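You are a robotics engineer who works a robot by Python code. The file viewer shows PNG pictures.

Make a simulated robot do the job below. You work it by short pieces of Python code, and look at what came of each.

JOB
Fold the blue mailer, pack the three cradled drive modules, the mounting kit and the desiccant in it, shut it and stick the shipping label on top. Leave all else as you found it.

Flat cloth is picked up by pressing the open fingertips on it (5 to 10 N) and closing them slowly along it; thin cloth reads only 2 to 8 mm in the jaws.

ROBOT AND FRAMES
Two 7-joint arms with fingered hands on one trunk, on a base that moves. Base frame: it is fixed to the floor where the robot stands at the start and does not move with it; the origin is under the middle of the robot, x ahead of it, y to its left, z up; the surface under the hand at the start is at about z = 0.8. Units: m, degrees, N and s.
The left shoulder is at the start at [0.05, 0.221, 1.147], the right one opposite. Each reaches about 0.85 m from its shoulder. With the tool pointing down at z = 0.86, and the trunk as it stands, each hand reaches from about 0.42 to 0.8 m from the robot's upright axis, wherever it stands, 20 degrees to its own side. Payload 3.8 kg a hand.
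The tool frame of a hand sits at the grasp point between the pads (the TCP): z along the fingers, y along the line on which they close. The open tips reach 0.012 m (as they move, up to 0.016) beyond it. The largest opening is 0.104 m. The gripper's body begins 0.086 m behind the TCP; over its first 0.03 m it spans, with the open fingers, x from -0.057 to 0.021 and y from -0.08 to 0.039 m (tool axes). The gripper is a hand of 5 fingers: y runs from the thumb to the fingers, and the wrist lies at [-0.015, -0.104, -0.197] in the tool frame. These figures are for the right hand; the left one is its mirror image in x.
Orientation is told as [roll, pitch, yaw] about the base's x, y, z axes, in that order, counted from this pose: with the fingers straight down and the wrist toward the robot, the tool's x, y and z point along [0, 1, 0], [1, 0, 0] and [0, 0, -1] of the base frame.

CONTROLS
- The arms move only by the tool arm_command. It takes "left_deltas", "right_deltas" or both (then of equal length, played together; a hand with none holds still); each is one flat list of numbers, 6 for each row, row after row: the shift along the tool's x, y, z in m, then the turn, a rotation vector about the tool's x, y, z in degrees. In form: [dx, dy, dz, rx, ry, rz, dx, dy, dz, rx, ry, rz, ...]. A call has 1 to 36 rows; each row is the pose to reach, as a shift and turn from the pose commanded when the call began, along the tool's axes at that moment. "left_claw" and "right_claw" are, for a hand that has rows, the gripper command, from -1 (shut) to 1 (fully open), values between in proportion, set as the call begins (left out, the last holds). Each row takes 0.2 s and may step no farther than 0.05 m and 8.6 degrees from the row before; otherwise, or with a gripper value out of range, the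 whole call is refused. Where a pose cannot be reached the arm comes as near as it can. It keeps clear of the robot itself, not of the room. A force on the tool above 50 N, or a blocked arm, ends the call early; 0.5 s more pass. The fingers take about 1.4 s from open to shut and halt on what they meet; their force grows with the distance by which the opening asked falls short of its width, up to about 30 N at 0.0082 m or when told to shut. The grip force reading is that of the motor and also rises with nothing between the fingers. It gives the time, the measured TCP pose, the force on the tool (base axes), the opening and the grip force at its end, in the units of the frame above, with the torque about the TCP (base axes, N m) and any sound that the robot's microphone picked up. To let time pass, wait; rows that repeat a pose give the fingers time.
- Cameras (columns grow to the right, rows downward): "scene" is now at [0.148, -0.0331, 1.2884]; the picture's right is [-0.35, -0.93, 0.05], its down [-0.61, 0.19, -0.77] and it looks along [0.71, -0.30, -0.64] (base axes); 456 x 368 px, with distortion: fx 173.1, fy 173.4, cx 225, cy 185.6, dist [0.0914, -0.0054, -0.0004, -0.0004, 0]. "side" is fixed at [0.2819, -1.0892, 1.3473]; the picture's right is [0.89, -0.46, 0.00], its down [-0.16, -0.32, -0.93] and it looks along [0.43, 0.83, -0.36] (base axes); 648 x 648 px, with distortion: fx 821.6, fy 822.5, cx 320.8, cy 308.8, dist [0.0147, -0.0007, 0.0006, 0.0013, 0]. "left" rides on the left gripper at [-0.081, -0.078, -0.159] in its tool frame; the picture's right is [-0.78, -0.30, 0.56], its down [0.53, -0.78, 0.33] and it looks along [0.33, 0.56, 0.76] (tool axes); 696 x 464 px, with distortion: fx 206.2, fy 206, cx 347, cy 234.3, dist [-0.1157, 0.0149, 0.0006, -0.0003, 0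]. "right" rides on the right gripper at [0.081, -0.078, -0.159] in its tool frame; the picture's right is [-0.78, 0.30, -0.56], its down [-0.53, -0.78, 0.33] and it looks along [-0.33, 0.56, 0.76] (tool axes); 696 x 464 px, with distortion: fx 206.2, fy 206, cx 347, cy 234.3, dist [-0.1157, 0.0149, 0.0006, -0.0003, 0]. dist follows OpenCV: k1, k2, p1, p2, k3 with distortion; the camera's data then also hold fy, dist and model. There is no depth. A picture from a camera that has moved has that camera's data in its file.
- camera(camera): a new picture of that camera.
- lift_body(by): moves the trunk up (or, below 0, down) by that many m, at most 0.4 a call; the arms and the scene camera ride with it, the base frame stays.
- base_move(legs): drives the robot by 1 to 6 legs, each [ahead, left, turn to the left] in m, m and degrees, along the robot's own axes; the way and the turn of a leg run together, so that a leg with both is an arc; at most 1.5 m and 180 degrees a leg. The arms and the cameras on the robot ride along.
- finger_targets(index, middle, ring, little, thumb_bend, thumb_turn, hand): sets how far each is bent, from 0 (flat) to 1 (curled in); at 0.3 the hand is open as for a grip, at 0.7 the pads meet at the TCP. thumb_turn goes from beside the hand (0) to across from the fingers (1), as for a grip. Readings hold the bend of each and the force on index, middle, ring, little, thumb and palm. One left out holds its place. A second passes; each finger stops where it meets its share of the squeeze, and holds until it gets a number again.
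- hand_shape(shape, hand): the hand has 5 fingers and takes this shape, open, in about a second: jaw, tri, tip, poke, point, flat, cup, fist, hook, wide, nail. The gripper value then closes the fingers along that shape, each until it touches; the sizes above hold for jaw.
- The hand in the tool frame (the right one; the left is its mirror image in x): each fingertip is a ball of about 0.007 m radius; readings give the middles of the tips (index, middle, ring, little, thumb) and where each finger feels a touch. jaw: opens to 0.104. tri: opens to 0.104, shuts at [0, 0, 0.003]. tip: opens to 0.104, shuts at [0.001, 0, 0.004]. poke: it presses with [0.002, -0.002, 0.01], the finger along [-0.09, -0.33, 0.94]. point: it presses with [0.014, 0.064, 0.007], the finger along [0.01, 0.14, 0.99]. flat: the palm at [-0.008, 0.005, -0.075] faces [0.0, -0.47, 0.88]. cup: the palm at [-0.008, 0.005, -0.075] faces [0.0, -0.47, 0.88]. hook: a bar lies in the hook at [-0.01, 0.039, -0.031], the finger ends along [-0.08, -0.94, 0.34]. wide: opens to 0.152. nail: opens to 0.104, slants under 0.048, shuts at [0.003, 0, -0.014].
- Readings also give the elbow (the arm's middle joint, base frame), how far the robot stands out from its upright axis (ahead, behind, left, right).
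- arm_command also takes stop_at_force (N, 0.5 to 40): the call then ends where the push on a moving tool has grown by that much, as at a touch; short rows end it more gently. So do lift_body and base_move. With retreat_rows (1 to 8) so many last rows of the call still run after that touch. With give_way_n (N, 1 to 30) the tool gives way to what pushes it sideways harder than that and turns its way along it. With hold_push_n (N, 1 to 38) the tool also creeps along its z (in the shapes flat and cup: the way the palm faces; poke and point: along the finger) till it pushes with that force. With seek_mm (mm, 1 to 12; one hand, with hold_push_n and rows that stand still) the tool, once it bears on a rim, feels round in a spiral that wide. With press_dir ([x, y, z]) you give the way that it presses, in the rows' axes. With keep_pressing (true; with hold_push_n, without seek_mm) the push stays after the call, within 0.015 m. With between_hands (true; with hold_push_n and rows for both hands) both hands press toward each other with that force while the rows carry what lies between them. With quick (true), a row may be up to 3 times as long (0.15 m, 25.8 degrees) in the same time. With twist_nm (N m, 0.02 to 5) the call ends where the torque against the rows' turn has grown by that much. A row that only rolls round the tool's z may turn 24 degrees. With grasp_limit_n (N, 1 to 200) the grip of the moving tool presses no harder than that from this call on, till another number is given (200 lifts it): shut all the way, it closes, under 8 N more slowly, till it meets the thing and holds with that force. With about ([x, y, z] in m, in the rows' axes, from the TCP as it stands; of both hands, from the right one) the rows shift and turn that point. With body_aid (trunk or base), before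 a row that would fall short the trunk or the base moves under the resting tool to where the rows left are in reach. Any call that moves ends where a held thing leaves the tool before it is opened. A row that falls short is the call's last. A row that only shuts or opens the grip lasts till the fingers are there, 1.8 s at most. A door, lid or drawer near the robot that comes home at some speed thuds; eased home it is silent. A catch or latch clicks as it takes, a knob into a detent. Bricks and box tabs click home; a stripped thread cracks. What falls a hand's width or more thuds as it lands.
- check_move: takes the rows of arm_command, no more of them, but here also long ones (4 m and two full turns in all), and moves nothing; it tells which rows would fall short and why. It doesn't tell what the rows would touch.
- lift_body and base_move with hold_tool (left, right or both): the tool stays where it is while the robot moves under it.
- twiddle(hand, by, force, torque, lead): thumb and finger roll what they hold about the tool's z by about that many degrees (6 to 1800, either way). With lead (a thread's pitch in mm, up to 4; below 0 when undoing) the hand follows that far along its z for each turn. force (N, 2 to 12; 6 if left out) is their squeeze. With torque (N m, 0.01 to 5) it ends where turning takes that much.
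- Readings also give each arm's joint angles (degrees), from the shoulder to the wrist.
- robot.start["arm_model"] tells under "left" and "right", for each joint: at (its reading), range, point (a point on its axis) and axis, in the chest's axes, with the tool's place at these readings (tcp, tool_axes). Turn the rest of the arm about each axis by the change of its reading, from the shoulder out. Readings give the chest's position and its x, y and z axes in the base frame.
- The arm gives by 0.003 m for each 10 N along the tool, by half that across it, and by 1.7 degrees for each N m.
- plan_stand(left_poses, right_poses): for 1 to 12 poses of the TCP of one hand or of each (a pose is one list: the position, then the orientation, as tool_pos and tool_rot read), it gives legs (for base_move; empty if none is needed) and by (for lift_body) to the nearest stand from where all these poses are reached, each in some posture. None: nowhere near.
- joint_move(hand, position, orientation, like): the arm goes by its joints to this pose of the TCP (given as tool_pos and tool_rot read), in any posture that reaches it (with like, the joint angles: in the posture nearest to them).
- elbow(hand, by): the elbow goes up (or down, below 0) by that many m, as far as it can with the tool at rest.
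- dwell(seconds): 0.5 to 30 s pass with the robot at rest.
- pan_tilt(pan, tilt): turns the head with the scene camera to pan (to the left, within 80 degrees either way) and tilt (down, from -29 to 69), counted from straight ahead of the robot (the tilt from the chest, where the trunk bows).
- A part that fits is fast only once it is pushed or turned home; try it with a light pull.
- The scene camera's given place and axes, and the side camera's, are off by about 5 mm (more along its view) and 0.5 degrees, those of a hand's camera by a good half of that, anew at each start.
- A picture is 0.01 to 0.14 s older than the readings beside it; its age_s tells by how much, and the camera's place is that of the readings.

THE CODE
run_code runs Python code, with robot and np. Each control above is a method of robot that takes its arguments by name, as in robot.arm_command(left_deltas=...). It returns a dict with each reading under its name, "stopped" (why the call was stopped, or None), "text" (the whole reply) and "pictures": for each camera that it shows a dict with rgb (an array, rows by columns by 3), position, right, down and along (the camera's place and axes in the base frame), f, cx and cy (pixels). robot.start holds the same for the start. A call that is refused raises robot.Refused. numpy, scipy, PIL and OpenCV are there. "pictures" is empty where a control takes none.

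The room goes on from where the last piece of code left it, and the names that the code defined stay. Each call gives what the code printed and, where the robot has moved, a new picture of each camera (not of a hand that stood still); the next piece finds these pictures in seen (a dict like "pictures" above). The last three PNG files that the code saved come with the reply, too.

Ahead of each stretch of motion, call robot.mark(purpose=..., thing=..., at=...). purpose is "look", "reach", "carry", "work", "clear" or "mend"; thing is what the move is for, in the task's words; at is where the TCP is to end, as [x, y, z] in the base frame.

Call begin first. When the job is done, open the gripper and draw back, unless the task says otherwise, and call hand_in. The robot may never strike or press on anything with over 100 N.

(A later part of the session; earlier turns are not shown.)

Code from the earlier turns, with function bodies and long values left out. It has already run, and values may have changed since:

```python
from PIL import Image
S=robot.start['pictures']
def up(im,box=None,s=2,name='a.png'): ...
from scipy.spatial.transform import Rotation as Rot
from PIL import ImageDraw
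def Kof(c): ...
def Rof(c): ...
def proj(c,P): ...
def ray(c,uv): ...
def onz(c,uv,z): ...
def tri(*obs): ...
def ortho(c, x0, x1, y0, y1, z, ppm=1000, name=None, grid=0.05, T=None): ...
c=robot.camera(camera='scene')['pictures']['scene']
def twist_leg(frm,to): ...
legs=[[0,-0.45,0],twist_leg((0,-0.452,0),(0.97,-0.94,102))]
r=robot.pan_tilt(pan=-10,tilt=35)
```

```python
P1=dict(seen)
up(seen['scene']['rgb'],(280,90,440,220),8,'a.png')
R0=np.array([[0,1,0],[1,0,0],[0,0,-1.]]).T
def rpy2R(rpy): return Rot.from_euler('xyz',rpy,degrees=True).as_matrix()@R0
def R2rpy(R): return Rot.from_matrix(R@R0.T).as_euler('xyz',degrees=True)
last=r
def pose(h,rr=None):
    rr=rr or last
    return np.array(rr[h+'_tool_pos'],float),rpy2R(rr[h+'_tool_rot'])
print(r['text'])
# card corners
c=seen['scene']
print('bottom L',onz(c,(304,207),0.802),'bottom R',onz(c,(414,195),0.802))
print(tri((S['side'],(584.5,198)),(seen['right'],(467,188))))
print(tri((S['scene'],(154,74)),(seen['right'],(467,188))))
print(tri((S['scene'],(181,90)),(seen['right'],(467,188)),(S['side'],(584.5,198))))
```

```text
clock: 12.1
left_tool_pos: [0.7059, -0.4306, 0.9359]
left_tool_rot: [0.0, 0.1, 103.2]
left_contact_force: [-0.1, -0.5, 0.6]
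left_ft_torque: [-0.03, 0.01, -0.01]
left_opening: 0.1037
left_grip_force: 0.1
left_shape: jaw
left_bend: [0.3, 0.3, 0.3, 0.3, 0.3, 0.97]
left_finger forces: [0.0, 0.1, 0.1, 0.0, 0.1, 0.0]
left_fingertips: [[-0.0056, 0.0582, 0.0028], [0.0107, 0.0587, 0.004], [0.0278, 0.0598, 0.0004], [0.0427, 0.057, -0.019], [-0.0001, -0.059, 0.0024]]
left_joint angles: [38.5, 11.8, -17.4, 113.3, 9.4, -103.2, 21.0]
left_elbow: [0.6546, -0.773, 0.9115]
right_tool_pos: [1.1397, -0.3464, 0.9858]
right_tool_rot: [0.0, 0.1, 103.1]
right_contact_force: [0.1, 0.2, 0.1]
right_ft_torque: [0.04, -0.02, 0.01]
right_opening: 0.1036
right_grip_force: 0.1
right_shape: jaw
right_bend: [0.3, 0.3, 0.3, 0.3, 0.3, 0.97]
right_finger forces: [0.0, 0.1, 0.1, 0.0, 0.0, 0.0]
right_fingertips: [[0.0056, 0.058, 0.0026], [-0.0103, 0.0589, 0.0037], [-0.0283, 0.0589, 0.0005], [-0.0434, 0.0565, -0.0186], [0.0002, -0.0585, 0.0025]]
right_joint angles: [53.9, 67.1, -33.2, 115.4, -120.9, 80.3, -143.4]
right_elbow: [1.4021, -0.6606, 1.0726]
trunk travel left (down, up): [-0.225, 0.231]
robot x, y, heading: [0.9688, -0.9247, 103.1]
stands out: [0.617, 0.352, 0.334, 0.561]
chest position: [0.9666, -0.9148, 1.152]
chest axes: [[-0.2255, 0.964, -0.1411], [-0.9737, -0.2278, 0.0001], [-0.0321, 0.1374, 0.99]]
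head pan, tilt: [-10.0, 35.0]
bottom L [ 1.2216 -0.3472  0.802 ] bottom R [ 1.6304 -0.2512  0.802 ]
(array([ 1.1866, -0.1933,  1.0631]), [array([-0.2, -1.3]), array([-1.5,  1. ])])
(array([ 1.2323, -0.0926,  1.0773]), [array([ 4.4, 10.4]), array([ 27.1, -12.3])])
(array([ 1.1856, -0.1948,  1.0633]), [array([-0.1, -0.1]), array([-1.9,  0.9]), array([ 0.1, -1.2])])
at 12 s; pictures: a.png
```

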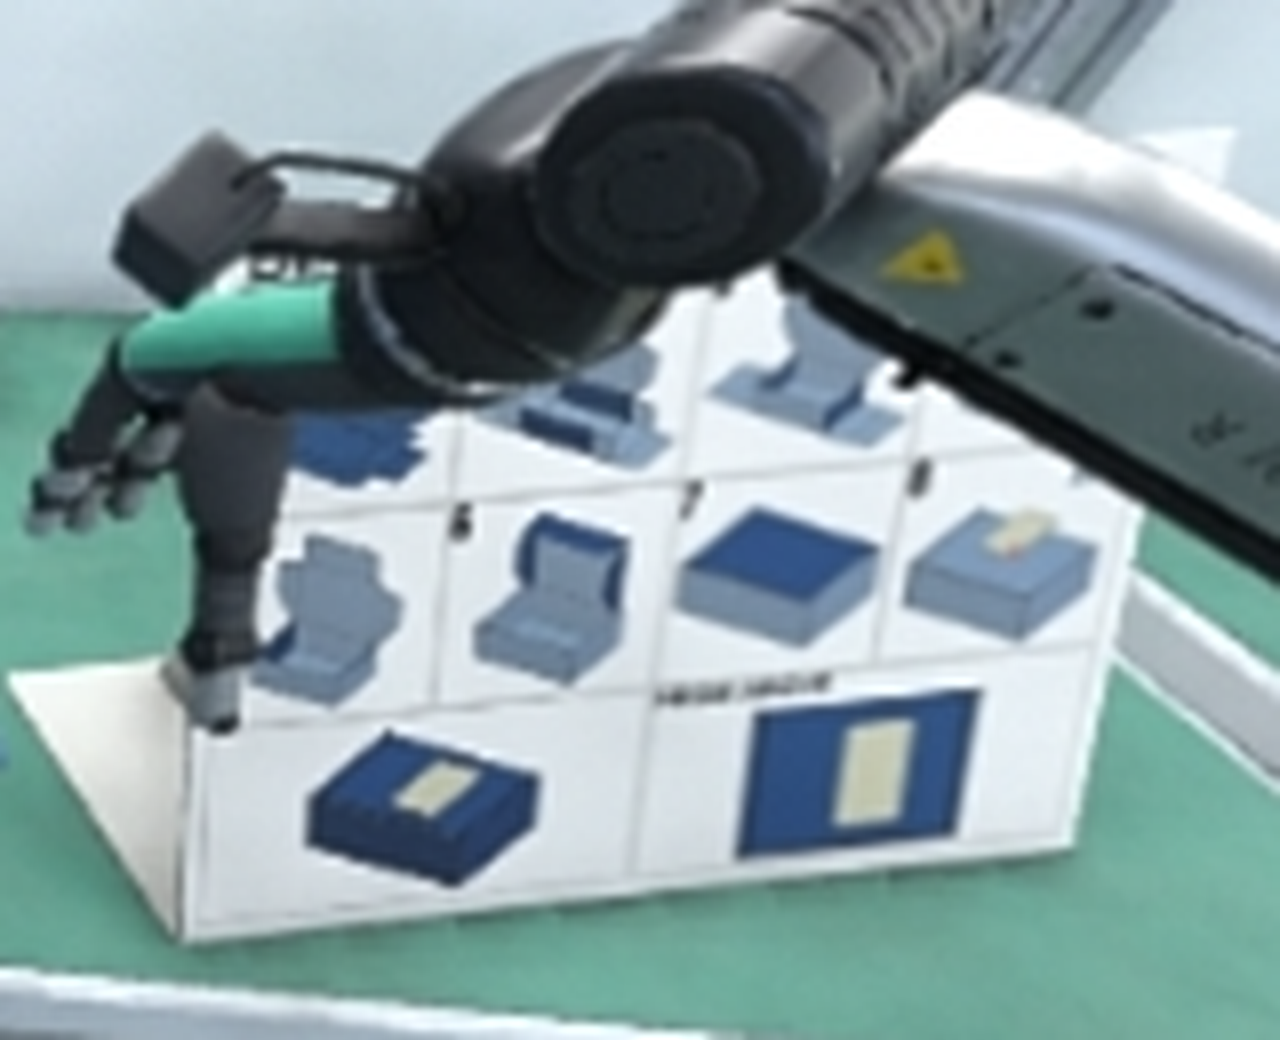

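```python
CAM={'right':(np.array([0.081,-0.078,-0.159]),None),'left':(np.array([-0.081,-0.078,-0.159]),None)}
for h in ('left','right'):
    p,R=pose(h,robot.start); c=S[h]
    CAM[h]=(R.T@(c['position']-p),Rof(c)@R)
def simcam(h,p,R):
    c=dict(S[h]); o,M=CAM[h]; c['position']=p+R@o; A=M@R.T
    c['right'],c['down'],c['along']=A; return c
def slerpR(Ra,Rb,t): return Ra@Rot.from_rotvec(t*Rot.from_matrix(Ra.T@Rb).as_rotvec()).as_matrix()
def ang(Ra,Rb): return np.degrees(Rot.from_matrix(Ra.T@Rb).magnitude())
def rel(p0,Rr,p,R): return list(Rr.T@(np.array(p)-p0))+list(np.degrees(Rot.from_matrix(Rr.T@R).as_rotvec()))
def dense(start,wps,step=0.04,rstep=7.5):
    out=[];p0,Ra=start
    for w in wps:
        p,Rb=np.array(w[0],float),w[1]
        st=w[2] if len(w)>2 else step
        n=max(1,int(np.ceil(max(np.linalg.norm(p-p0)/st,ang(Ra,Rb)/rstep)-1e-9)))
        for i in range(1,n+1): out.append((p0+(p-p0)*i/n,slerpR(Ra,Rb,i/n)))
        p0,Ra=p,Rb
    return out
def flat(start,poses): return [float(x) for p,R in poses for x in rel(start[0],start[1],p,R)]
cBL=np.array([1.2216,-0.3472,0.802]);cBR=np.array([1.6304,-0.2512,0.802]);cTL=np.array([1.186,-0.194,1.063]);cTR=cBR+cTL-cBL
for p,rpy in [((1.42,-0.46,0.95),(0,0,45)),((1.45,-0.44,0.96),(-0,-15,45)),((1.46,-0.45,0.96),(20,0,50)),((1.48,-0.45,0.97),(25,0,40)),((1.48,-0.45,0.97),(30,0,30)),((1.42,-0.45,0.97),(30,0,45))]:
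    c=simcam('right',np.array(p),rpy2R(rpy)); print(p,rpy,c['position'],np.round(proj(c,[cTL,cTR,cBR,cBL])).tolist())
    s=pose('right'); print(robot.check_move(right_deltas=flat(s,[(p,rpy2R(rpy))]))['text'][:400])
```

```text
(1.42, -0.46, 0.95) (0, 0, 45) [ 1.3067 -0.4572  1.1101] [[nan, nan], [391.0, 4.0], [348.0, 172.0], [109.0, 248.0]]
every row is in reach
right fingertips at the last pose, as now bent (base frame): [[1.457, -0.414, 0.947], [1.47, -0.425, 0.946], [1.482, -0.437, 0.95], [1.491, -0.449, 0.969], [1.378, -0.501, 0.948]]
(1.45, -0.44, 0.96) (0, -15, 45) [ 1.3093 -0.4646  1.0944] [[nan, nan], [348.0, 58.0], [318.0, 210.0], [12.0, 306.0]]
every row is in reach
right fingertips at the last pose, as now bent (base frame): [[1.486, -0.395, 0.972], [1.499, -0.406, 0.971], [1.51, -0.419, 0.975], [1.516, -0.434, 0.993], [1.41, -0.479, 0.942]]
(1.46, -0.45, 0.96) (20, 0, 50) [ 1.3926 -0.4954  1.1385] [[nan, nan], [357.0, 30.0], [363.0, 196.0], [149.0, 286.0]]
every row is in reach
right fingertips at the last pose, as now bent (base frame): [[1.492, -0.401, 0.959], [1.505, -0.41, 0.952], [1.518, -0.421, 0.95], [1.533, -0.436, 0.963], [1.422, -0.494, 0.958]]
(1.48, -0.45, 0.97) (25, 0, 40) [ 1.4158 -0.495   1.1497] [[nan, nan], [300.0, 36.0], [341.0, 198.0], [145.0, 331.0]]
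every row is in reach
right fingertips at the last pose, as now bent (base frame): [[1.52, -0.407, 0.969], [1.531, -0.418, 0.961], [1.542, -0.431, 0.958], [1.554, -0.449, 0.969], [1.434, -0.487, 0.968]]
(1.48, -0.45, 0.97) (30, 0, 30) [ 1.4168 -0.4968  1.1497] [[nan, nan], [256.0, 49.0], [328.0, 201.0], [158.0, 370.0]]
every row is in reach
right fingertips at the last pose, as now bent (base frame): [[1.527, -0.415, 0.97], [1.535, -0.426, 0.961], [1.543, -0.441, 0.956], [1.553, -0.461, 0.965], [1.429, -0.478, 0.968]]
(1.42, -0.45, 0.97) (30, 0, 45) [ 1.3711 -0.5116  1.1497] [[14.0, 99.0], [345.0, 47.0], [378.0, 196.0], [200.0, 307.0]]
every row is in reach
right fingertips at the last pose, as now bent (base frame): [[1.456, -0.404, 0.97], [1.467, -0.413, 0.961], [1.479, -0.425, 0.956], [1.493, -0.442, 0.965], [1.378, -0.491, 0.968]]
at 12 s; pictures: scene, side
```

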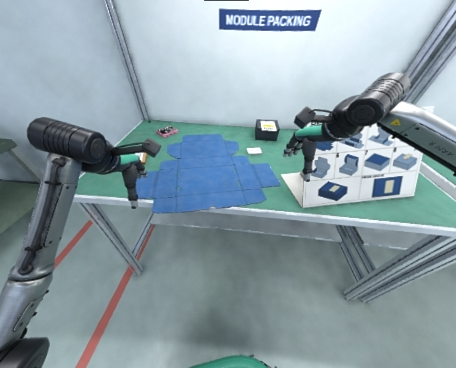

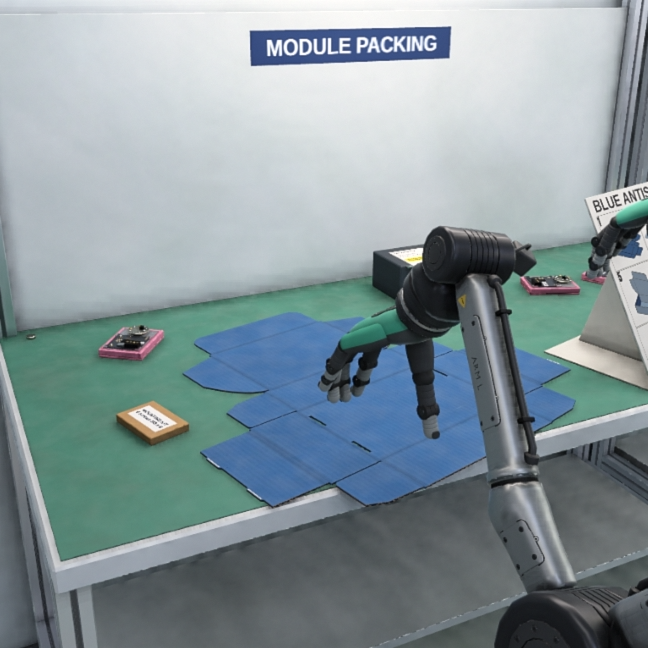

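```python
def show(r,hs=('left','right')):
    print('t',r['clock'],'stopped:',r['stopped'],'sound' if 'sound' in r['text'] else '', [l for l in r['text'].split('\n') if ':' not in l or 'sound' in l or 'short' in l or 'note' in l])
    for h in hs:
        print(' ',h,r[h+'_tool_pos'],r[h+'_tool_rot'],'F',r[h+'_contact_force'],'open',r[h+'_opening'],'ff',r[h+'_finger forces'],'q',r[h+'_joint angles'])
def go(L=None,Rr=None,step=0.04,rstep=7.5,quiet=False,**kw):
    global last
    P={}
    if L is not None: P['left']=dense(pose('left'),L,step,rstep)
    if Rr is not None: P['right']=dense(pose('right'),Rr,step,rstep)
    n=max(len(v) for v in P.values())
    for h,v in P.items():
        if len(v)<n: v+= [v[-1]]*(n-len(v))
        kw[h+'_deltas']=flat(pose(h),v)
    last=robot.arm_command(**kw)
    if not quiet: show(last,list(P))
    return last
robot.mark(purpose="look",thing="folding instruction card",at=[1.43,-0.44,0.96])
r=go(Rr=[((1.43,-0.44,0.96),rpy2R((30,0,45)))])
c=robot.camera(camera='right')['pictures']['right']
u=(cBR-cBL);Lc=np.linalg.norm(u);u/=Lc;v=cTL-cBL;v-=u*(v@u);Hc=np.linalg.norm(v);v/=Hc
Tc=np.eye(4);Tc[:3,0]=u;Tc[:3,1]=v;Tc[:3,2]=np.cross(u,v);Tc[:3,3]=cBL
ortho(c,-0.02,0.45,-0.02,0.33,0,3000,'a.png',grid=None,T=Tc)
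PC=c
```

```text
t 14.4 stopped: None  []
  right [1.4294, -0.441, 0.9594] [30.1, 0.1, 45.0] F [-0.2, -0.8, -0.1] open 0.1036 ff [0.0, 0.1, 0.0, 0.0, 0.0, 0.0] q [52.6, 132.1, -71.7, 122.7, -110.3, 18.7, -89.6]
at 14 s; pictures: scene, right, side, a.png
```

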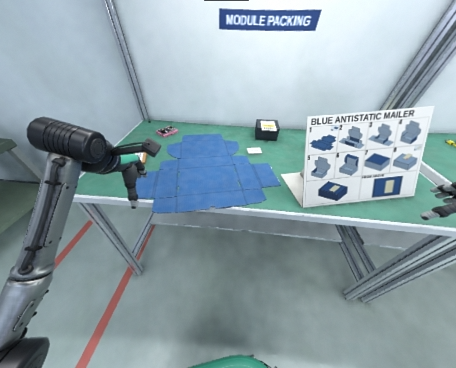

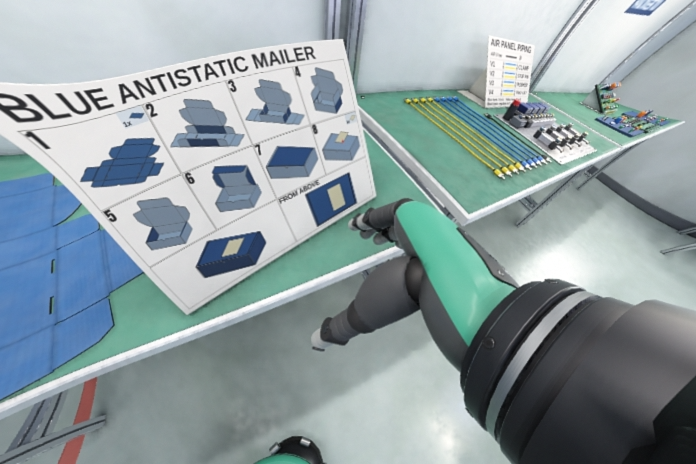

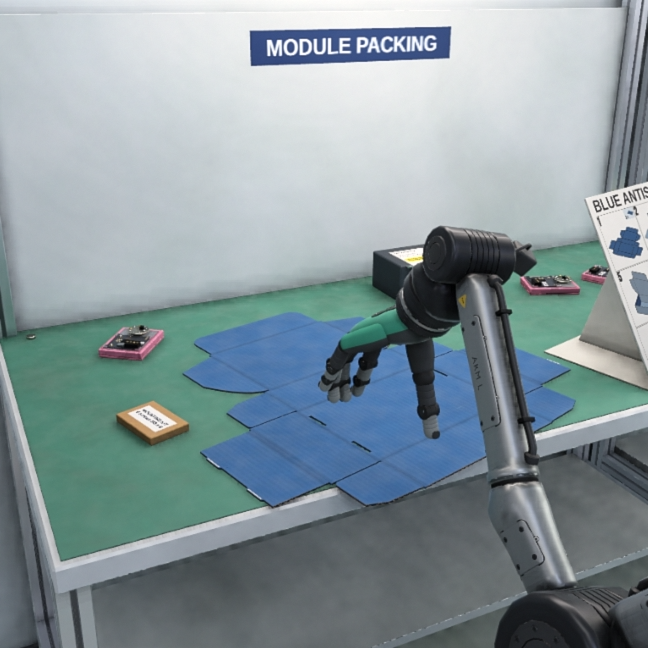

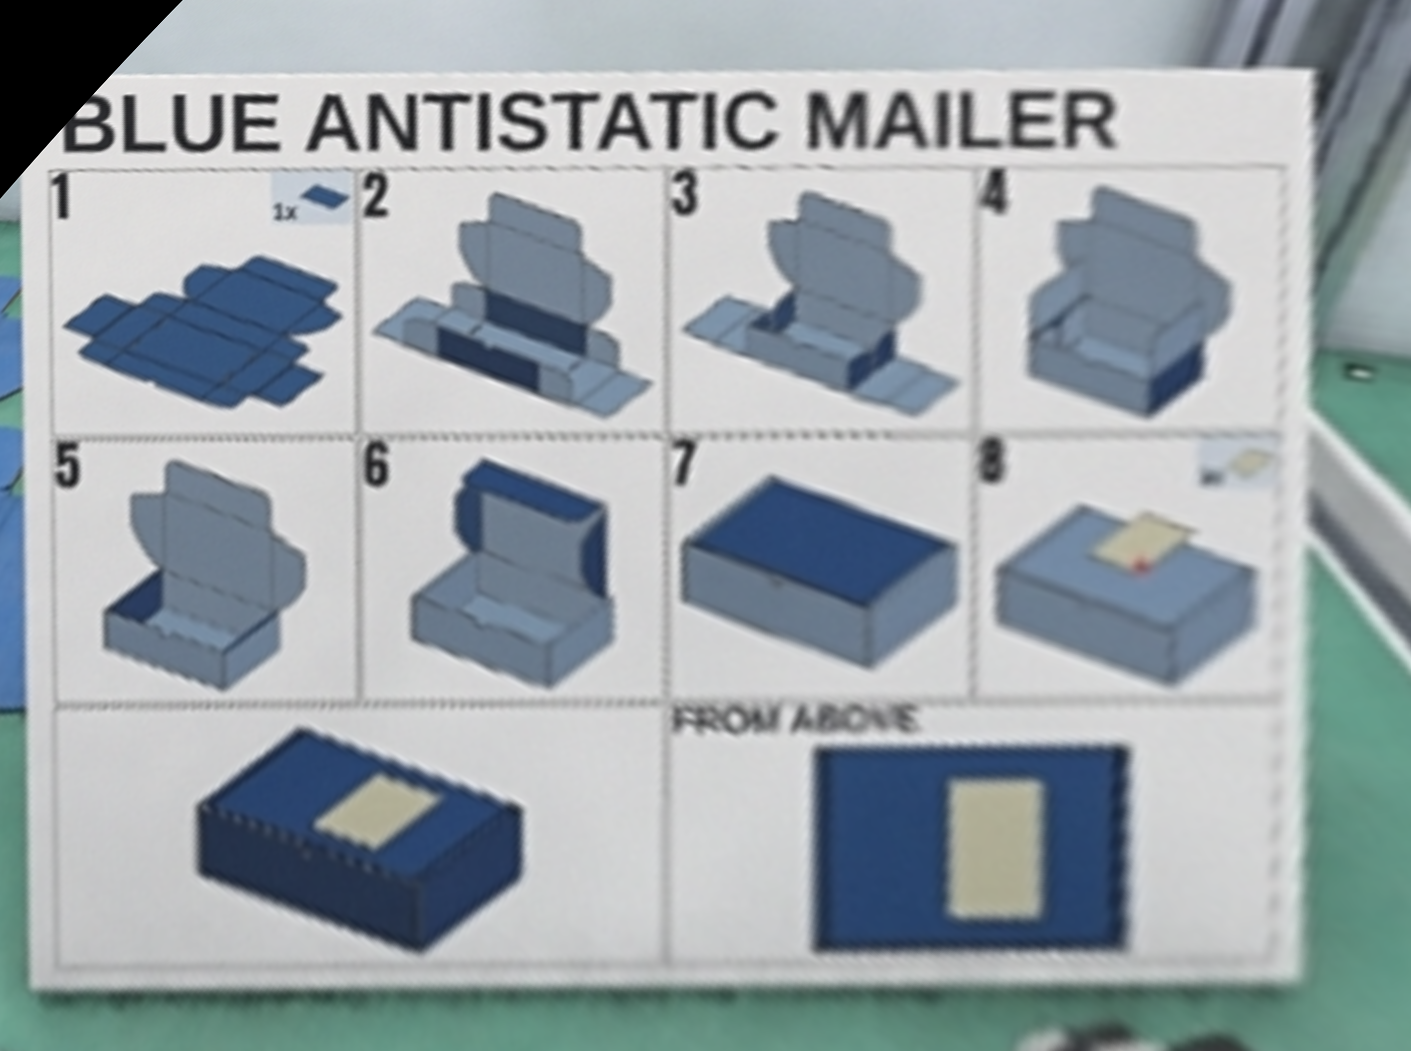

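```python
def mkT(x,y,a,z=0):
    T=np.eye(4);T[:3,:3]=Rot.from_euler('z',a,degrees=True).as_matrix();T[:3,3]=[x,y,z];return T
TB=mkT(0.8635,-0.215,12.6)
ortho(S['side'],-0.32,0.32,-0.2,0.44,0.803,2000,'a.png',T=TB,grid=0.02)
ortho(P1['right'],-0.32,0.32,-0.2,0.44,0.803,2000,'b.png',T=TB,grid=0.02)
ortho(P1['left'],-0.32,0.32,-0.2,0.44,0.803,2000,'c.png',T=TB,grid=0.02)
```

```text
at 14 s; pictures: a.png, b.png, c.png
```

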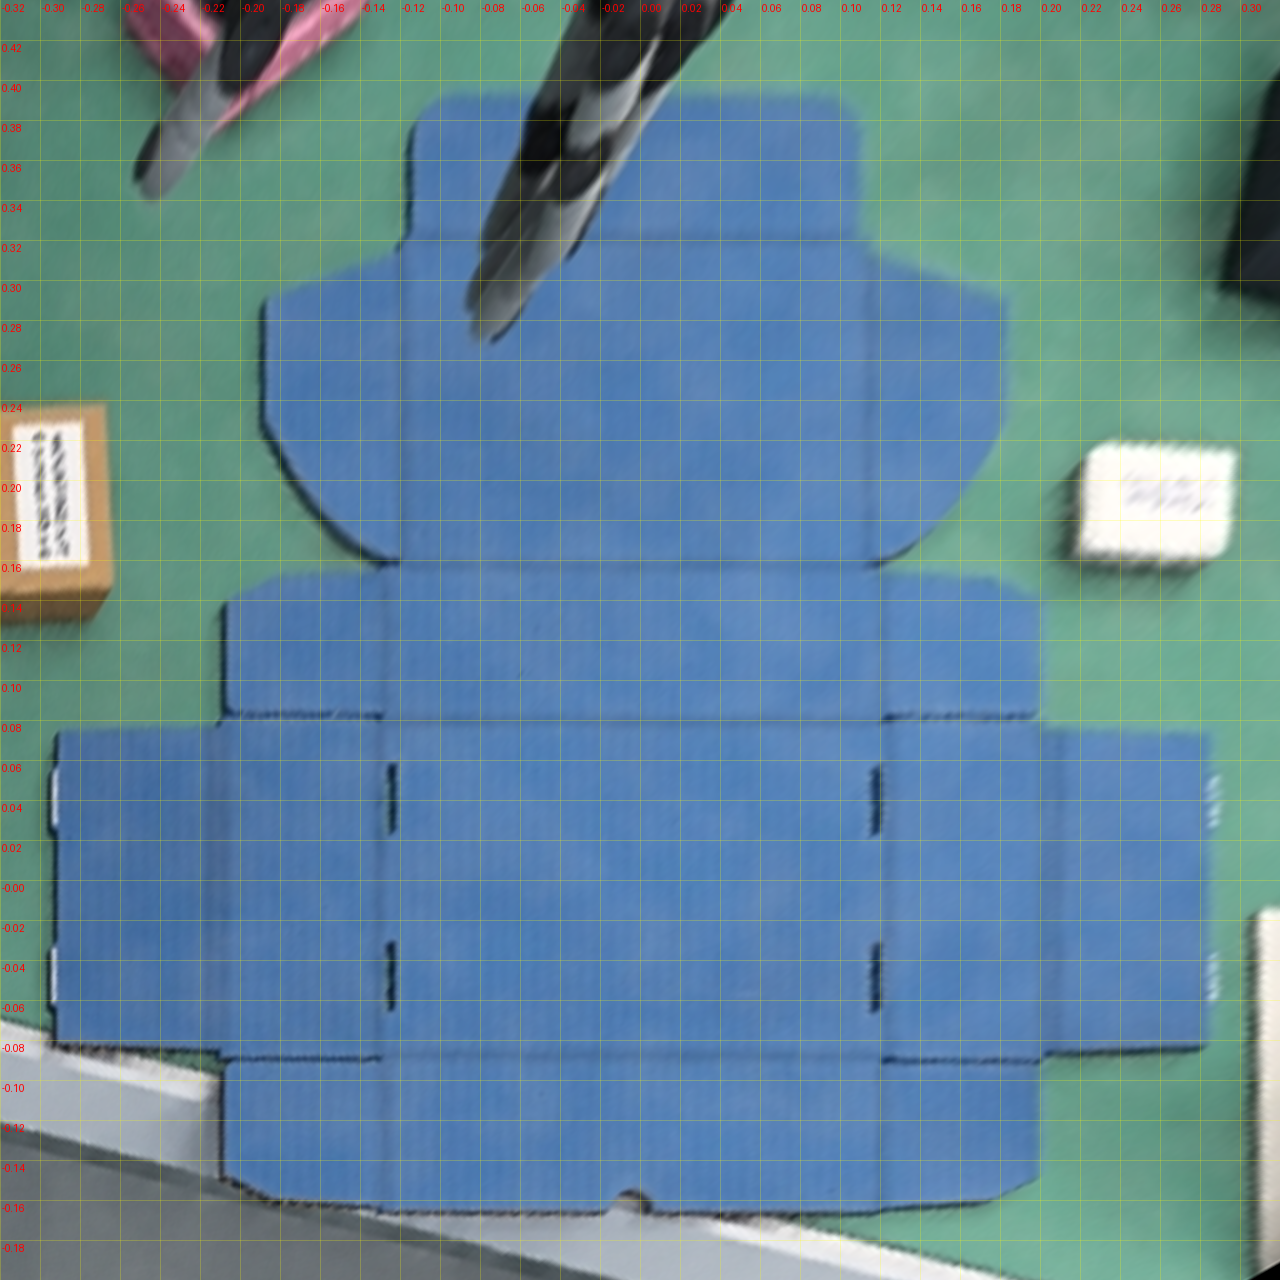

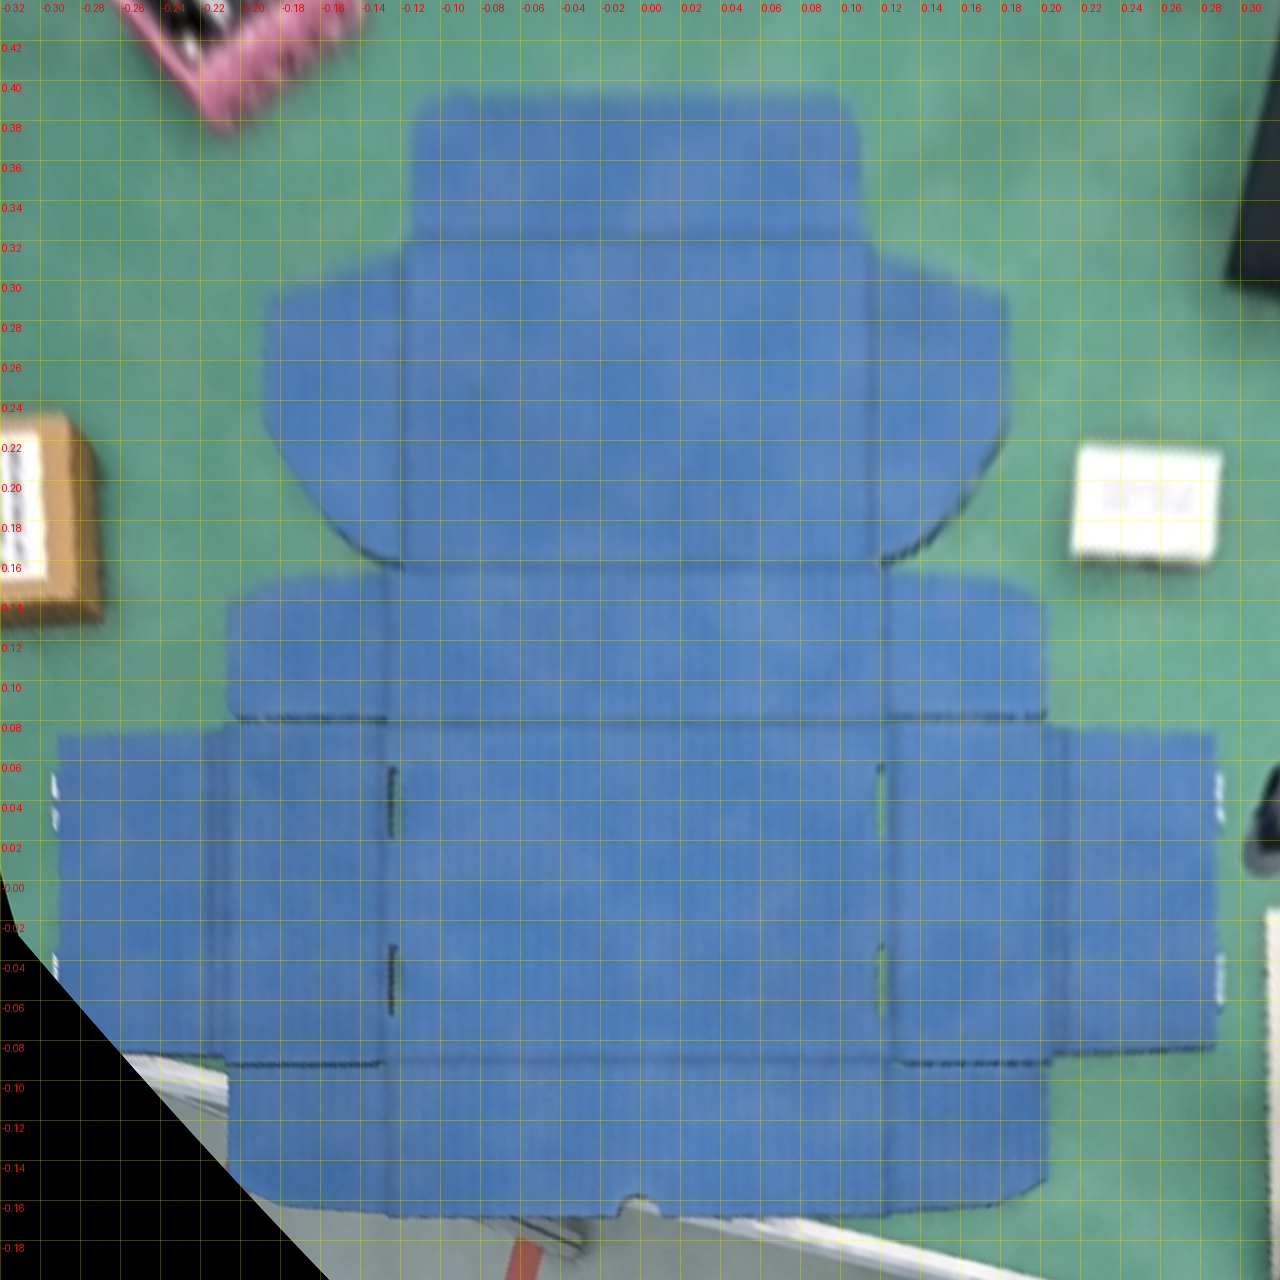

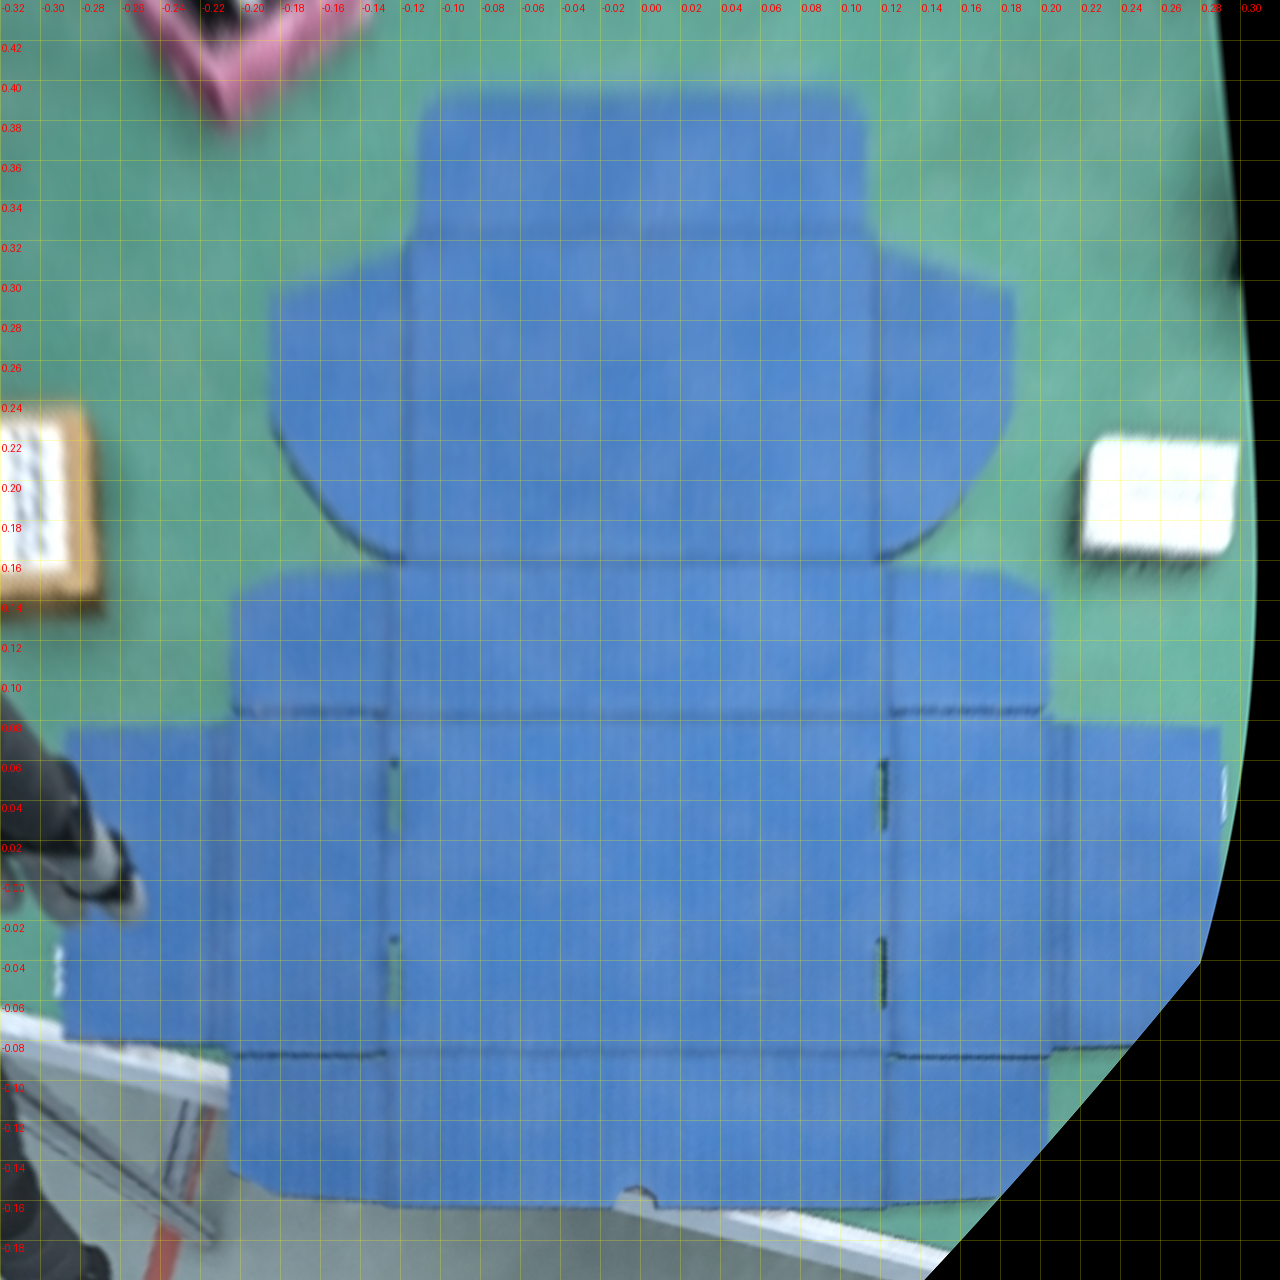

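```python
def cat(ims,name):
    W=sum(i.width for i in ims);H=max(i.height for i in ims);o=Image.new('RGB',(W,H));x=0
    for i in ims:o.paste(i,(x,0));x+=i.width
    o.save(name)
def crop(c,box,s):
    a=Image.fromarray(c['rgb']).crop(box);return a.resize((int(a.width*s),int(a.height*s)),Image.BICUBIC)
cat([crop(PC,(300,300,370,370),10),crop(PC,(335,185,415,255),10)],'a.png')
cat([crop(P1['side'],(300,290,460,450),5),crop(S['side'],(100,230,270,390),4.5)],'b.png')
crop(S['side'],(190,430,400,520),7).save('c.png')
```

```text
at 14 s; pictures: a.png, b.png, c.png
```

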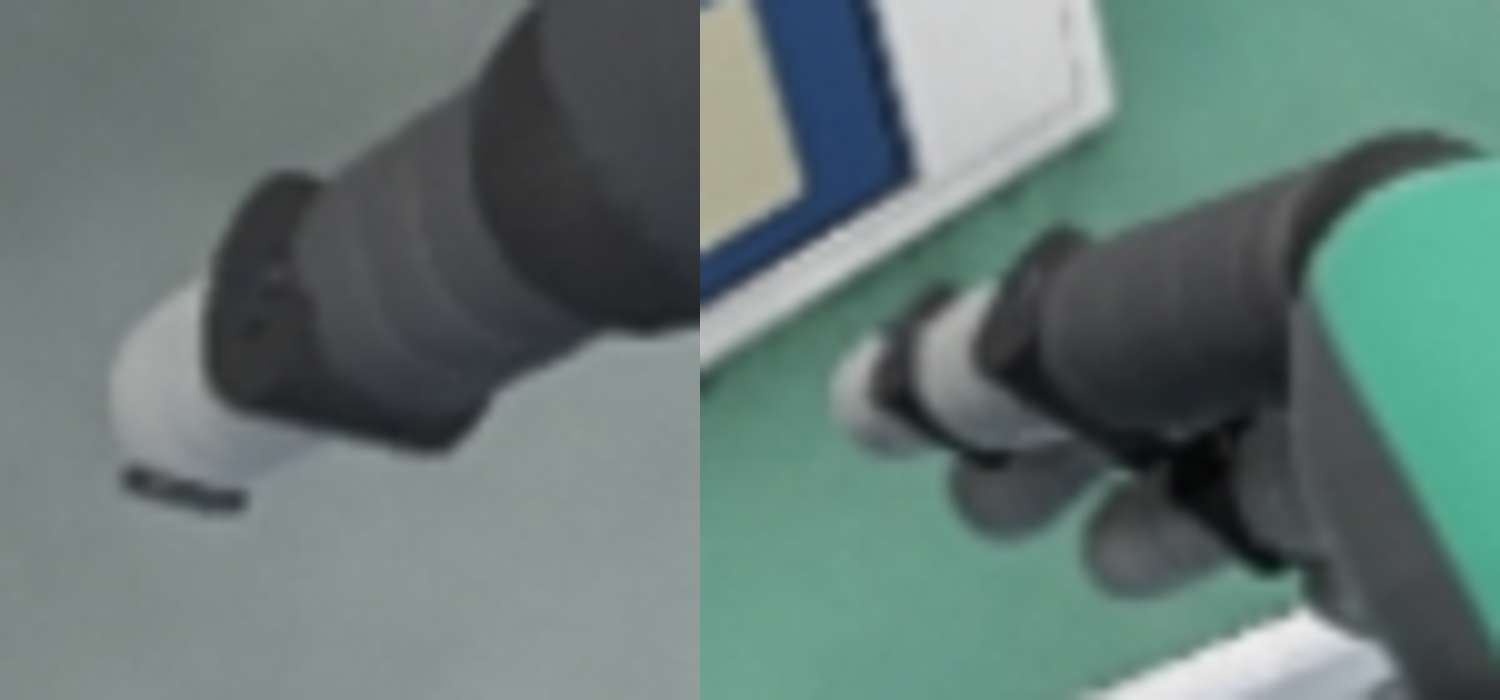

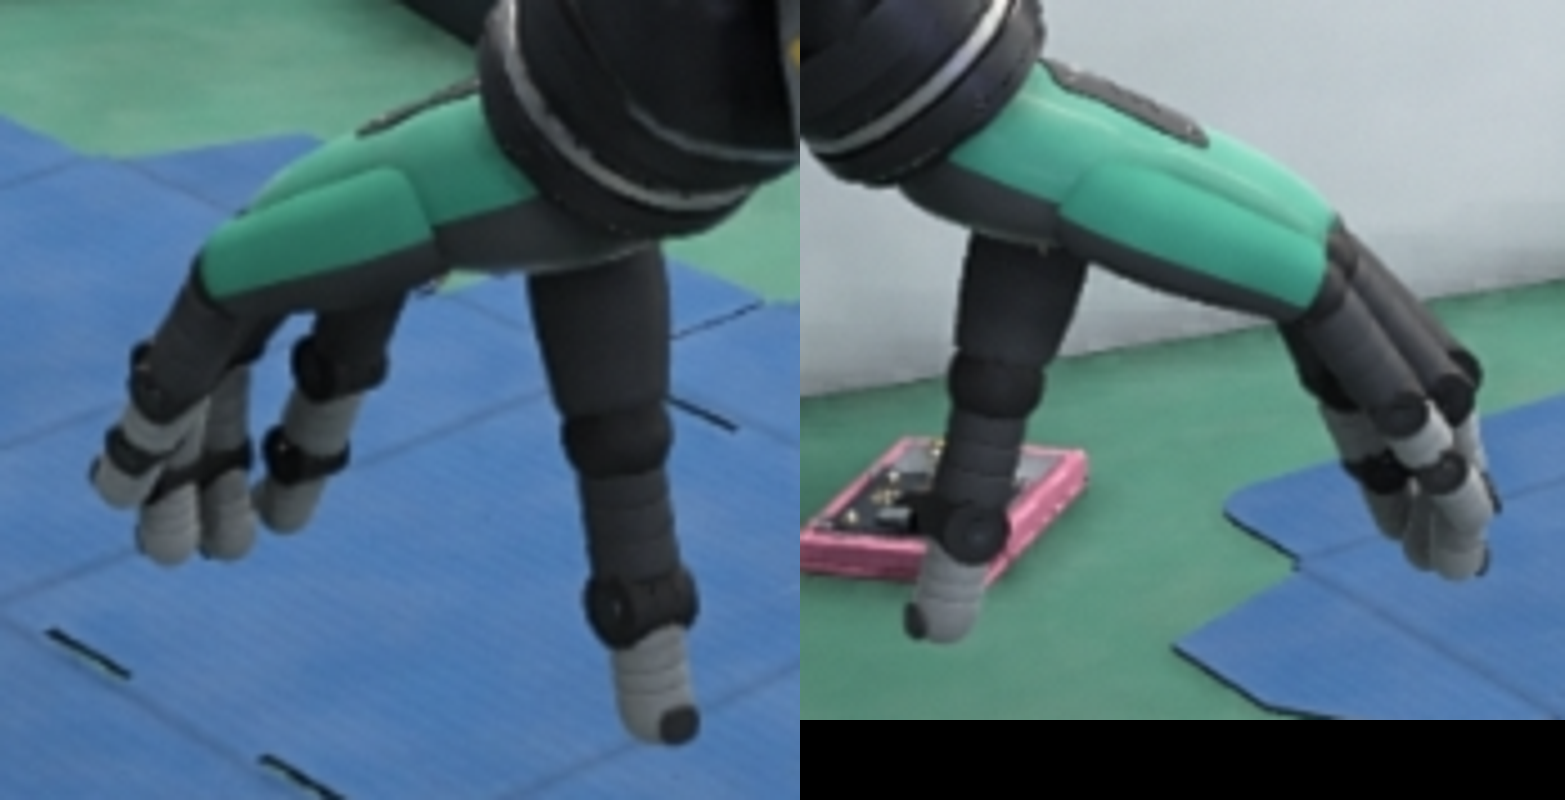

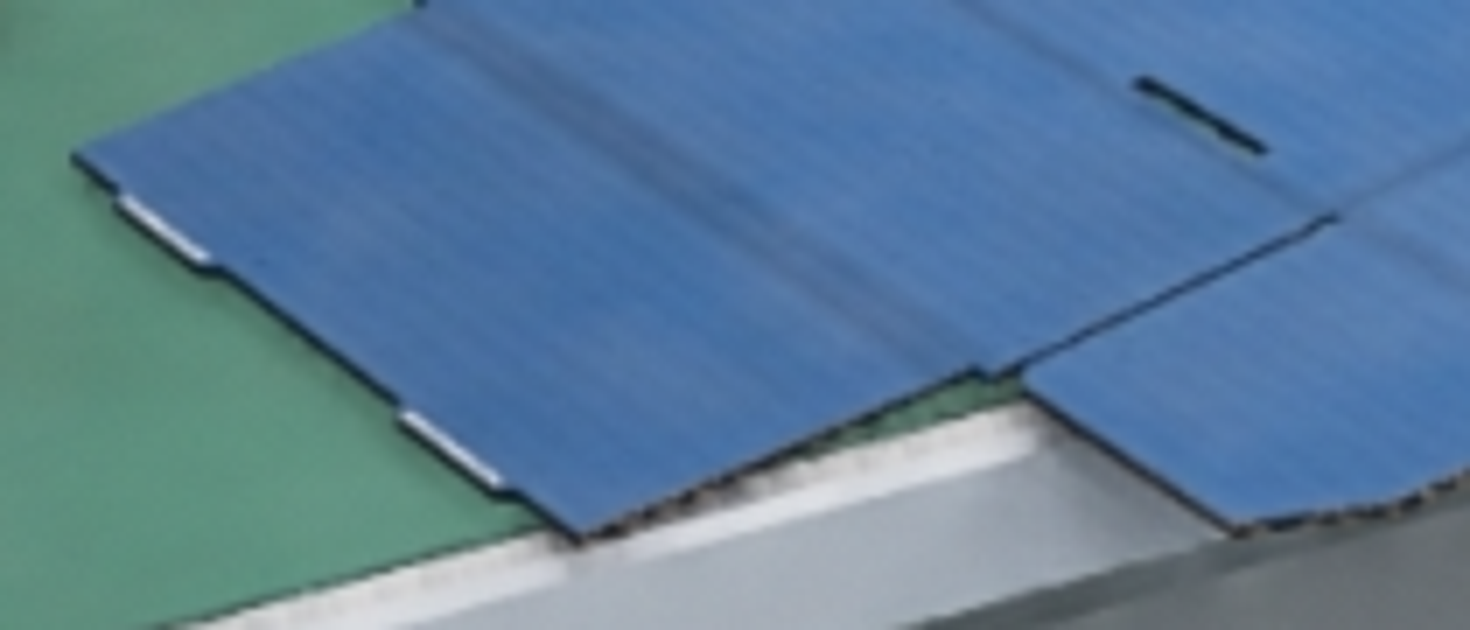

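```python
AM=robot.start['arm_model']
def rod(a,t):
    K=np.array([[0,-a[2],a[1]],[a[2],0,-a[0]],[-a[1],a[0],0]]);return np.eye(3)+np.sin(t)*K+(1-np.cos(t))*K@K
AMn={h:dict(at=np.array(m['at']),rg=np.array(m['range']),pt=np.array(m['point']),ax=np.array([np.array(a)/np.linalg.norm(a) for a in m['axis']]),tcp=np.array(m['tcp']),Rt=np.array(m['tool_axes']).T) for h,m in AM.items()}
def fk(h,q,ch):
    m=AMn[h];R=np.eye(3);t=np.zeros(3);pts=[];axs=[]
    for i in range(7):
        pts.append(R@m['pt'][i]+t);axs.append(R@m['ax'][i])
        Q=rod(m['ax'][i],np.radians(q[i]-m['at'][i]));t=R@(m['pt'][i]-Q@m['pt'][i])+t;R=R@Q
    cp,cR=ch
    return cp+cR@(R@m['tcp']+t),cR@R@m['Rt'],np.array(pts)@cR.T+cp,np.array(axs)@cR.T
def chest(r=None):
    r=r or last;return np.array(r['chest position']),np.array(r['chest axes']).T
def chest_at(x,y,hd,z=1.152,fw=0.011,pit=8.1):
    Rz=Rot.from_euler('z',hd,degrees=True).as_matrix()
    return np.array([x,y,0])+Rz@np.array([fw,0,z]),Rz@Rot.from_euler('y',pit,degrees=True).as_matrix()
def ik(h,p,R,q0,ch,it=60,center=0.0):
    q=np.array(q0,float);rg=AMn[h]['rg']
    for k in range(it):
        P,Q,pts,axs=fk(h,q,ch)
        e=np.r_[p-P,0.2*Rot.from_matrix(R@Q.T).as_rotvec()]
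        if np.linalg.norm(e)<2e-4 and k>0:break
        J=np.vstack([np.cross(axs,P-pts).T,0.2*axs.T])
        mid=rg.mean(1);half=(rg[:,1]-rg[:,0])/2;s=(q-mid)/half
        W=1/(1+ 0.3*s**2/np.maximum(1-s**2,0.02)**2*0.2)
        Jw=J*W
        dq=W*(J.T@np.linalg.solve(Jw@J.T+1e-4*np.eye(6),e))
        n=np.abs(dq).max(); dq*=min(1,0.25/max(n,1e-9))
        q=np.clip(q+np.degrees(dq),rg[:,0]+2,rg[:,1]-2)
    P,Q,pts,axs=fk(h,q,ch)
    return q,np.linalg.norm(p-P),ang(R,Q),pts
for h in ('left','right'):
    P,Q,pts,_=fk(h,last[h+'_joint angles'],chest());print(P,R2rpy(Q),last[h+'_tool_pos'],pts[3],last[h+'_elbow'])
# box frame
TB=mkT(0.8635,-0.215,12.6,0.80); TB[:3,3]+=TB[:3,:3]@np.array([-0.001,-0.004,0])
def W(u,v,z): return TB[:3,:3]@np.array([u,v,z],float)+TB[:3,3]
def Bx(p): return (np.array(p,float)-TB[:3,3])@TB[:3,:3]
RF=np.array([[-1,0,0],[0,1,0],[0,0,-1.]]).T   # tool down, fingers to +v (box axes)
def HB(yaw=0,tilt=0,roll=0):
    # yaw: fingers turned left from +v ; tilt: tool z swung toward the fingers' side ; roll: about the level finger direction (+ = tool z swings to the left)
    return Rot.from_euler('z',yaw,degrees=True).as_matrix()@Rot.from_euler('y',roll,degrees=True).as_matrix()@Rot.from_euler('x',tilt,degrees=True).as_matrix()@RF
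def HW(*a,**k): return TB[:3,:3]@HB(*a,**k)
print(R2rpy(HW()),HB(0,45)[:,2],HB(0,0,30)[:,2],TB)
def at(pt,off,R): return np.array(pt)-R@np.array(off)
TH=np.array([0,-0.059,0.0024])
tests={'front0':(W(-0.1,-0.15,-0.012),HW(0,70)),'front120':(W(-0.1,-0.06,0.06),HW(0,10)),
'wing':(W(-0.17,0.19,0.01),HW(-50,45)),'wing90':(W(-0.2,0.25,0.01),HW(-90,45)),'lidup':(W(-0.1,0.04,0.13),HW(-90,60,0))}
for rv,ru in [(-0.58,0),(-0.52,-0.05),(-0.5,-0.1)]:
    b=W(ru,rv,0);ch=chest_at(b[0],b[1],102.6);print('stand',b)
    for k,(pt,R) in tests.items():
        q,e,a,pts=ik('left',at(pt,TH,R),R,last['left_joint angles'],ch,150);print('  ',k,q.round(),round(e,3),round(a,1),'elbow',Bx(pts[3]))
```

```text
[ 0.705  -0.4315  0.9369] [  0.0222   0.0529 103.0977] [0.7059, -0.4305, 0.9359] [ 0.6537 -0.7726  0.9127] [0.6546, -0.773, 0.9115]
[ 1.4297 -0.4423  0.959 ] [30.0714  0.1081 45.0452] [1.4294, -0.441, 0.9594] [ 1.4284 -0.8852  1.2776] [1.425, -0.8849, 1.2767]
[  0.    0.  102.6] [ 0.      0.7071 -0.7071] [-0.5    0.    -0.866] [[ 0.9759 -0.2181  0.      0.8634]
 [ 0.2181  0.9759  0.     -0.2191]
 [ 0.      0.      1.      0.8   ]
 [ 0.      0.      0.      1.    ]]
stand [ 0.9899 -0.7852  0.8   ]
   front0 [ -15.   19.  -31.  113. -121.  -42.  120.] 0.0 0.0 elbow [-0.3021 -0.6163  0.0781]
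   front120 [ 31.   9. -24. 107.  -2. -82.  26.] 0.0 0.0 elbow [-0.2569 -0.391   0.0904]
   wing [  69.    7.   -4.   16.   96.  -50. -101.] 0.027 5.4 elbow [-0.2554 -0.2613  0.2329]
   wing90 [  71.   10.   -2.   22.   85.  -77. -101.] 0.14 21.0 elbow [-0.2699 -0.2608  0.2395]
   lidup [ 65.   8.  -1.  35. 102. -96. -88.] 0.0 0.0 elbow [-0.2595 -0.2717  0.212 ]
stand [ 0.928  -0.7375  0.8   ]
   front0 [ -16.   21.  -44.  115. -120.  -54.  113.] 0.0 0.0 elbow [-0.3568 -0.5656  0.0828]
   front120 [ 26.   8. -32. 116.  -9. -88.  32.] 0.0 0.0 elbow [-0.2939 -0.3561  0.0769]
   wing [ 56.   8. -10.  38.  96. -50. -89.] 0.0 0.0 elbow [-0.3053 -0.2345  0.1744]
   wing90 [  79.    7.   -5.    4.   87.  -77. -110.] 0.084 18.1 elbow [-0.3042 -0.1863  0.2777]
   lidup [ 46.   6.  -4.  68. 103. -87. -75.] 0.0 0.0 elbow [-0.2985 -0.2694  0.1338]
stand [ 0.8749 -0.7289  0.8   ]
   front0 [ -10.   19.  -56.  110. -117.  -61.  106.] 0.0 0.0 elbow [-0.3916 -0.5223  0.0711]
   front120 [ 28.   4. -40. 115. -15. -91.  38.] 0.0 0.0 elbow [-0.3222 -0.3306  0.0783]
   wing [ 50.   8. -17.  51.  95. -42. -81.] 0.0 0.0 elbow [-0.351  -0.2358  0.1478]
   wing90 [  78.    3.   -7.    4.   89.  -76. -109.] 0.071 15.3 elbow [-0.3348 -0.1655  0.2746]
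   lidup [ 42.   3.  -8.  75. 102. -81. -73.] 0.0 0.0 elbow [-0.333  -0.2644  0.1193]
at 14 s; pictures: none, as the robot has not moved
```

```python
def overlay(c,box,s,pts=(),circ=(),lines=()):
    a=crop(c,box,s);d=ImageDraw.Draw(a)
    f=lambda P:[((u+0.5-box[0])*s,(v+0.5-box[1])*s) for u,v in proj(c,P)]
    for P in pts:
        x,y=f(P)[0]
        if np.isfinite(x): d.ellipse([x-2,y-2,x+2,y+2],fill=(255,0,0))
    for P,rad in circ:
        x,y=f(P)[0];q=rad/np.linalg.norm(P-c['position'])*c['f']*s;d.ellipse([x-q,y-q,x+q,y+q],outline=(255,255,0))
    for L in lines:
        L=np.array(L);Q=np.concatenate([np.linspace(L[i],L[i+1],8) for i in range(len(L)-1)])
        q=[t for t in f(Q) if np.isfinite(t[0])]
        if len(q)>1:d.line(q,fill=(255,60,0))
    return a
p,R=pose('right',robot.start);tp=p+R@np.array([0.0002,-0.0585,0.0025])
a=overlay(S['side'],(112,340,152,380),18,[tp],[(tp,0.007)],[[tp+R@np.array([0,-0.008,z]) for z in (-0.005,0,0.005,0.01)]])
pl,Rl=np.array([0.7059,-0.4306,0.9359]),rpy2R([0,0.1,103.2]);tl=pl+Rl@np.array([0,-0.059,0.0024])
b=overlay(P1['side'],(412,405,452,445),18,[tl],[(tl,0.007)],[[tl+Rl@np.array([0,-0.008,z]) for z in (-0.005,0,0.005,0.01)]])
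cat([a,b],'a.png')
# average of side pictures for the board edge
ims=[robot.camera(camera='side')['pictures']['side']['rgb'].astype(float) for i in range(3)]
av=dict(S['side']);av['rgb']=np.mean(ims,0).astype(np.uint8)
crop(av,(250,470,400,515),10).save('b.png')
print(av['rgb'][492:510,290].tolist()); print(av['rgb'][492:510,300].tolist());print(av['rgb'][470:490,225].tolist())
```

```text
[[71, 111, 161], [70, 111, 162], [68, 109, 161], [68, 109, 160], [70, 109, 158], [79, 110, 151], [78, 96, 122], [56, 61, 71], [87, 85, 87], [97, 96, 98], [104, 106, 110], [143, 145, 151], [193, 196, 202], [203, 206, 212], [200, 204, 211], [182, 187, 195], [148, 155, 164], [143, 151, 161]]
[[76, 114, 161], [83, 113, 152], [67, 86, 111], [31, 39, 50], [58, 61, 64], [119, 121, 122], [142, 143, 145], [153, 152, 157], [161, 162, 167], [192, 194, 200], [198, 200, 207], [197, 201, 208], [187, 193, 200], [152, 159, 167], [144, 152, 161], [144, 152, 162], [144, 153, 162], [143, 152, 161]]
[[56, 83, 111], [23, 49, 62], [49, 78, 77], [81, 116, 106], [83, 122, 108], [83, 126, 110], [85, 130, 114], [89, 135, 119], [92, 140, 123], [93, 141, 124], [96, 144, 127], [96, 144, 127], [97, 144, 127], [98, 145, 128], [97, 145, 128], [98, 146, 129], [97, 144, 128], [97, 146, 129], [97, 145, 128], [95, 145, 127]]
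at 14 s; pictures: a.png, b.png
```

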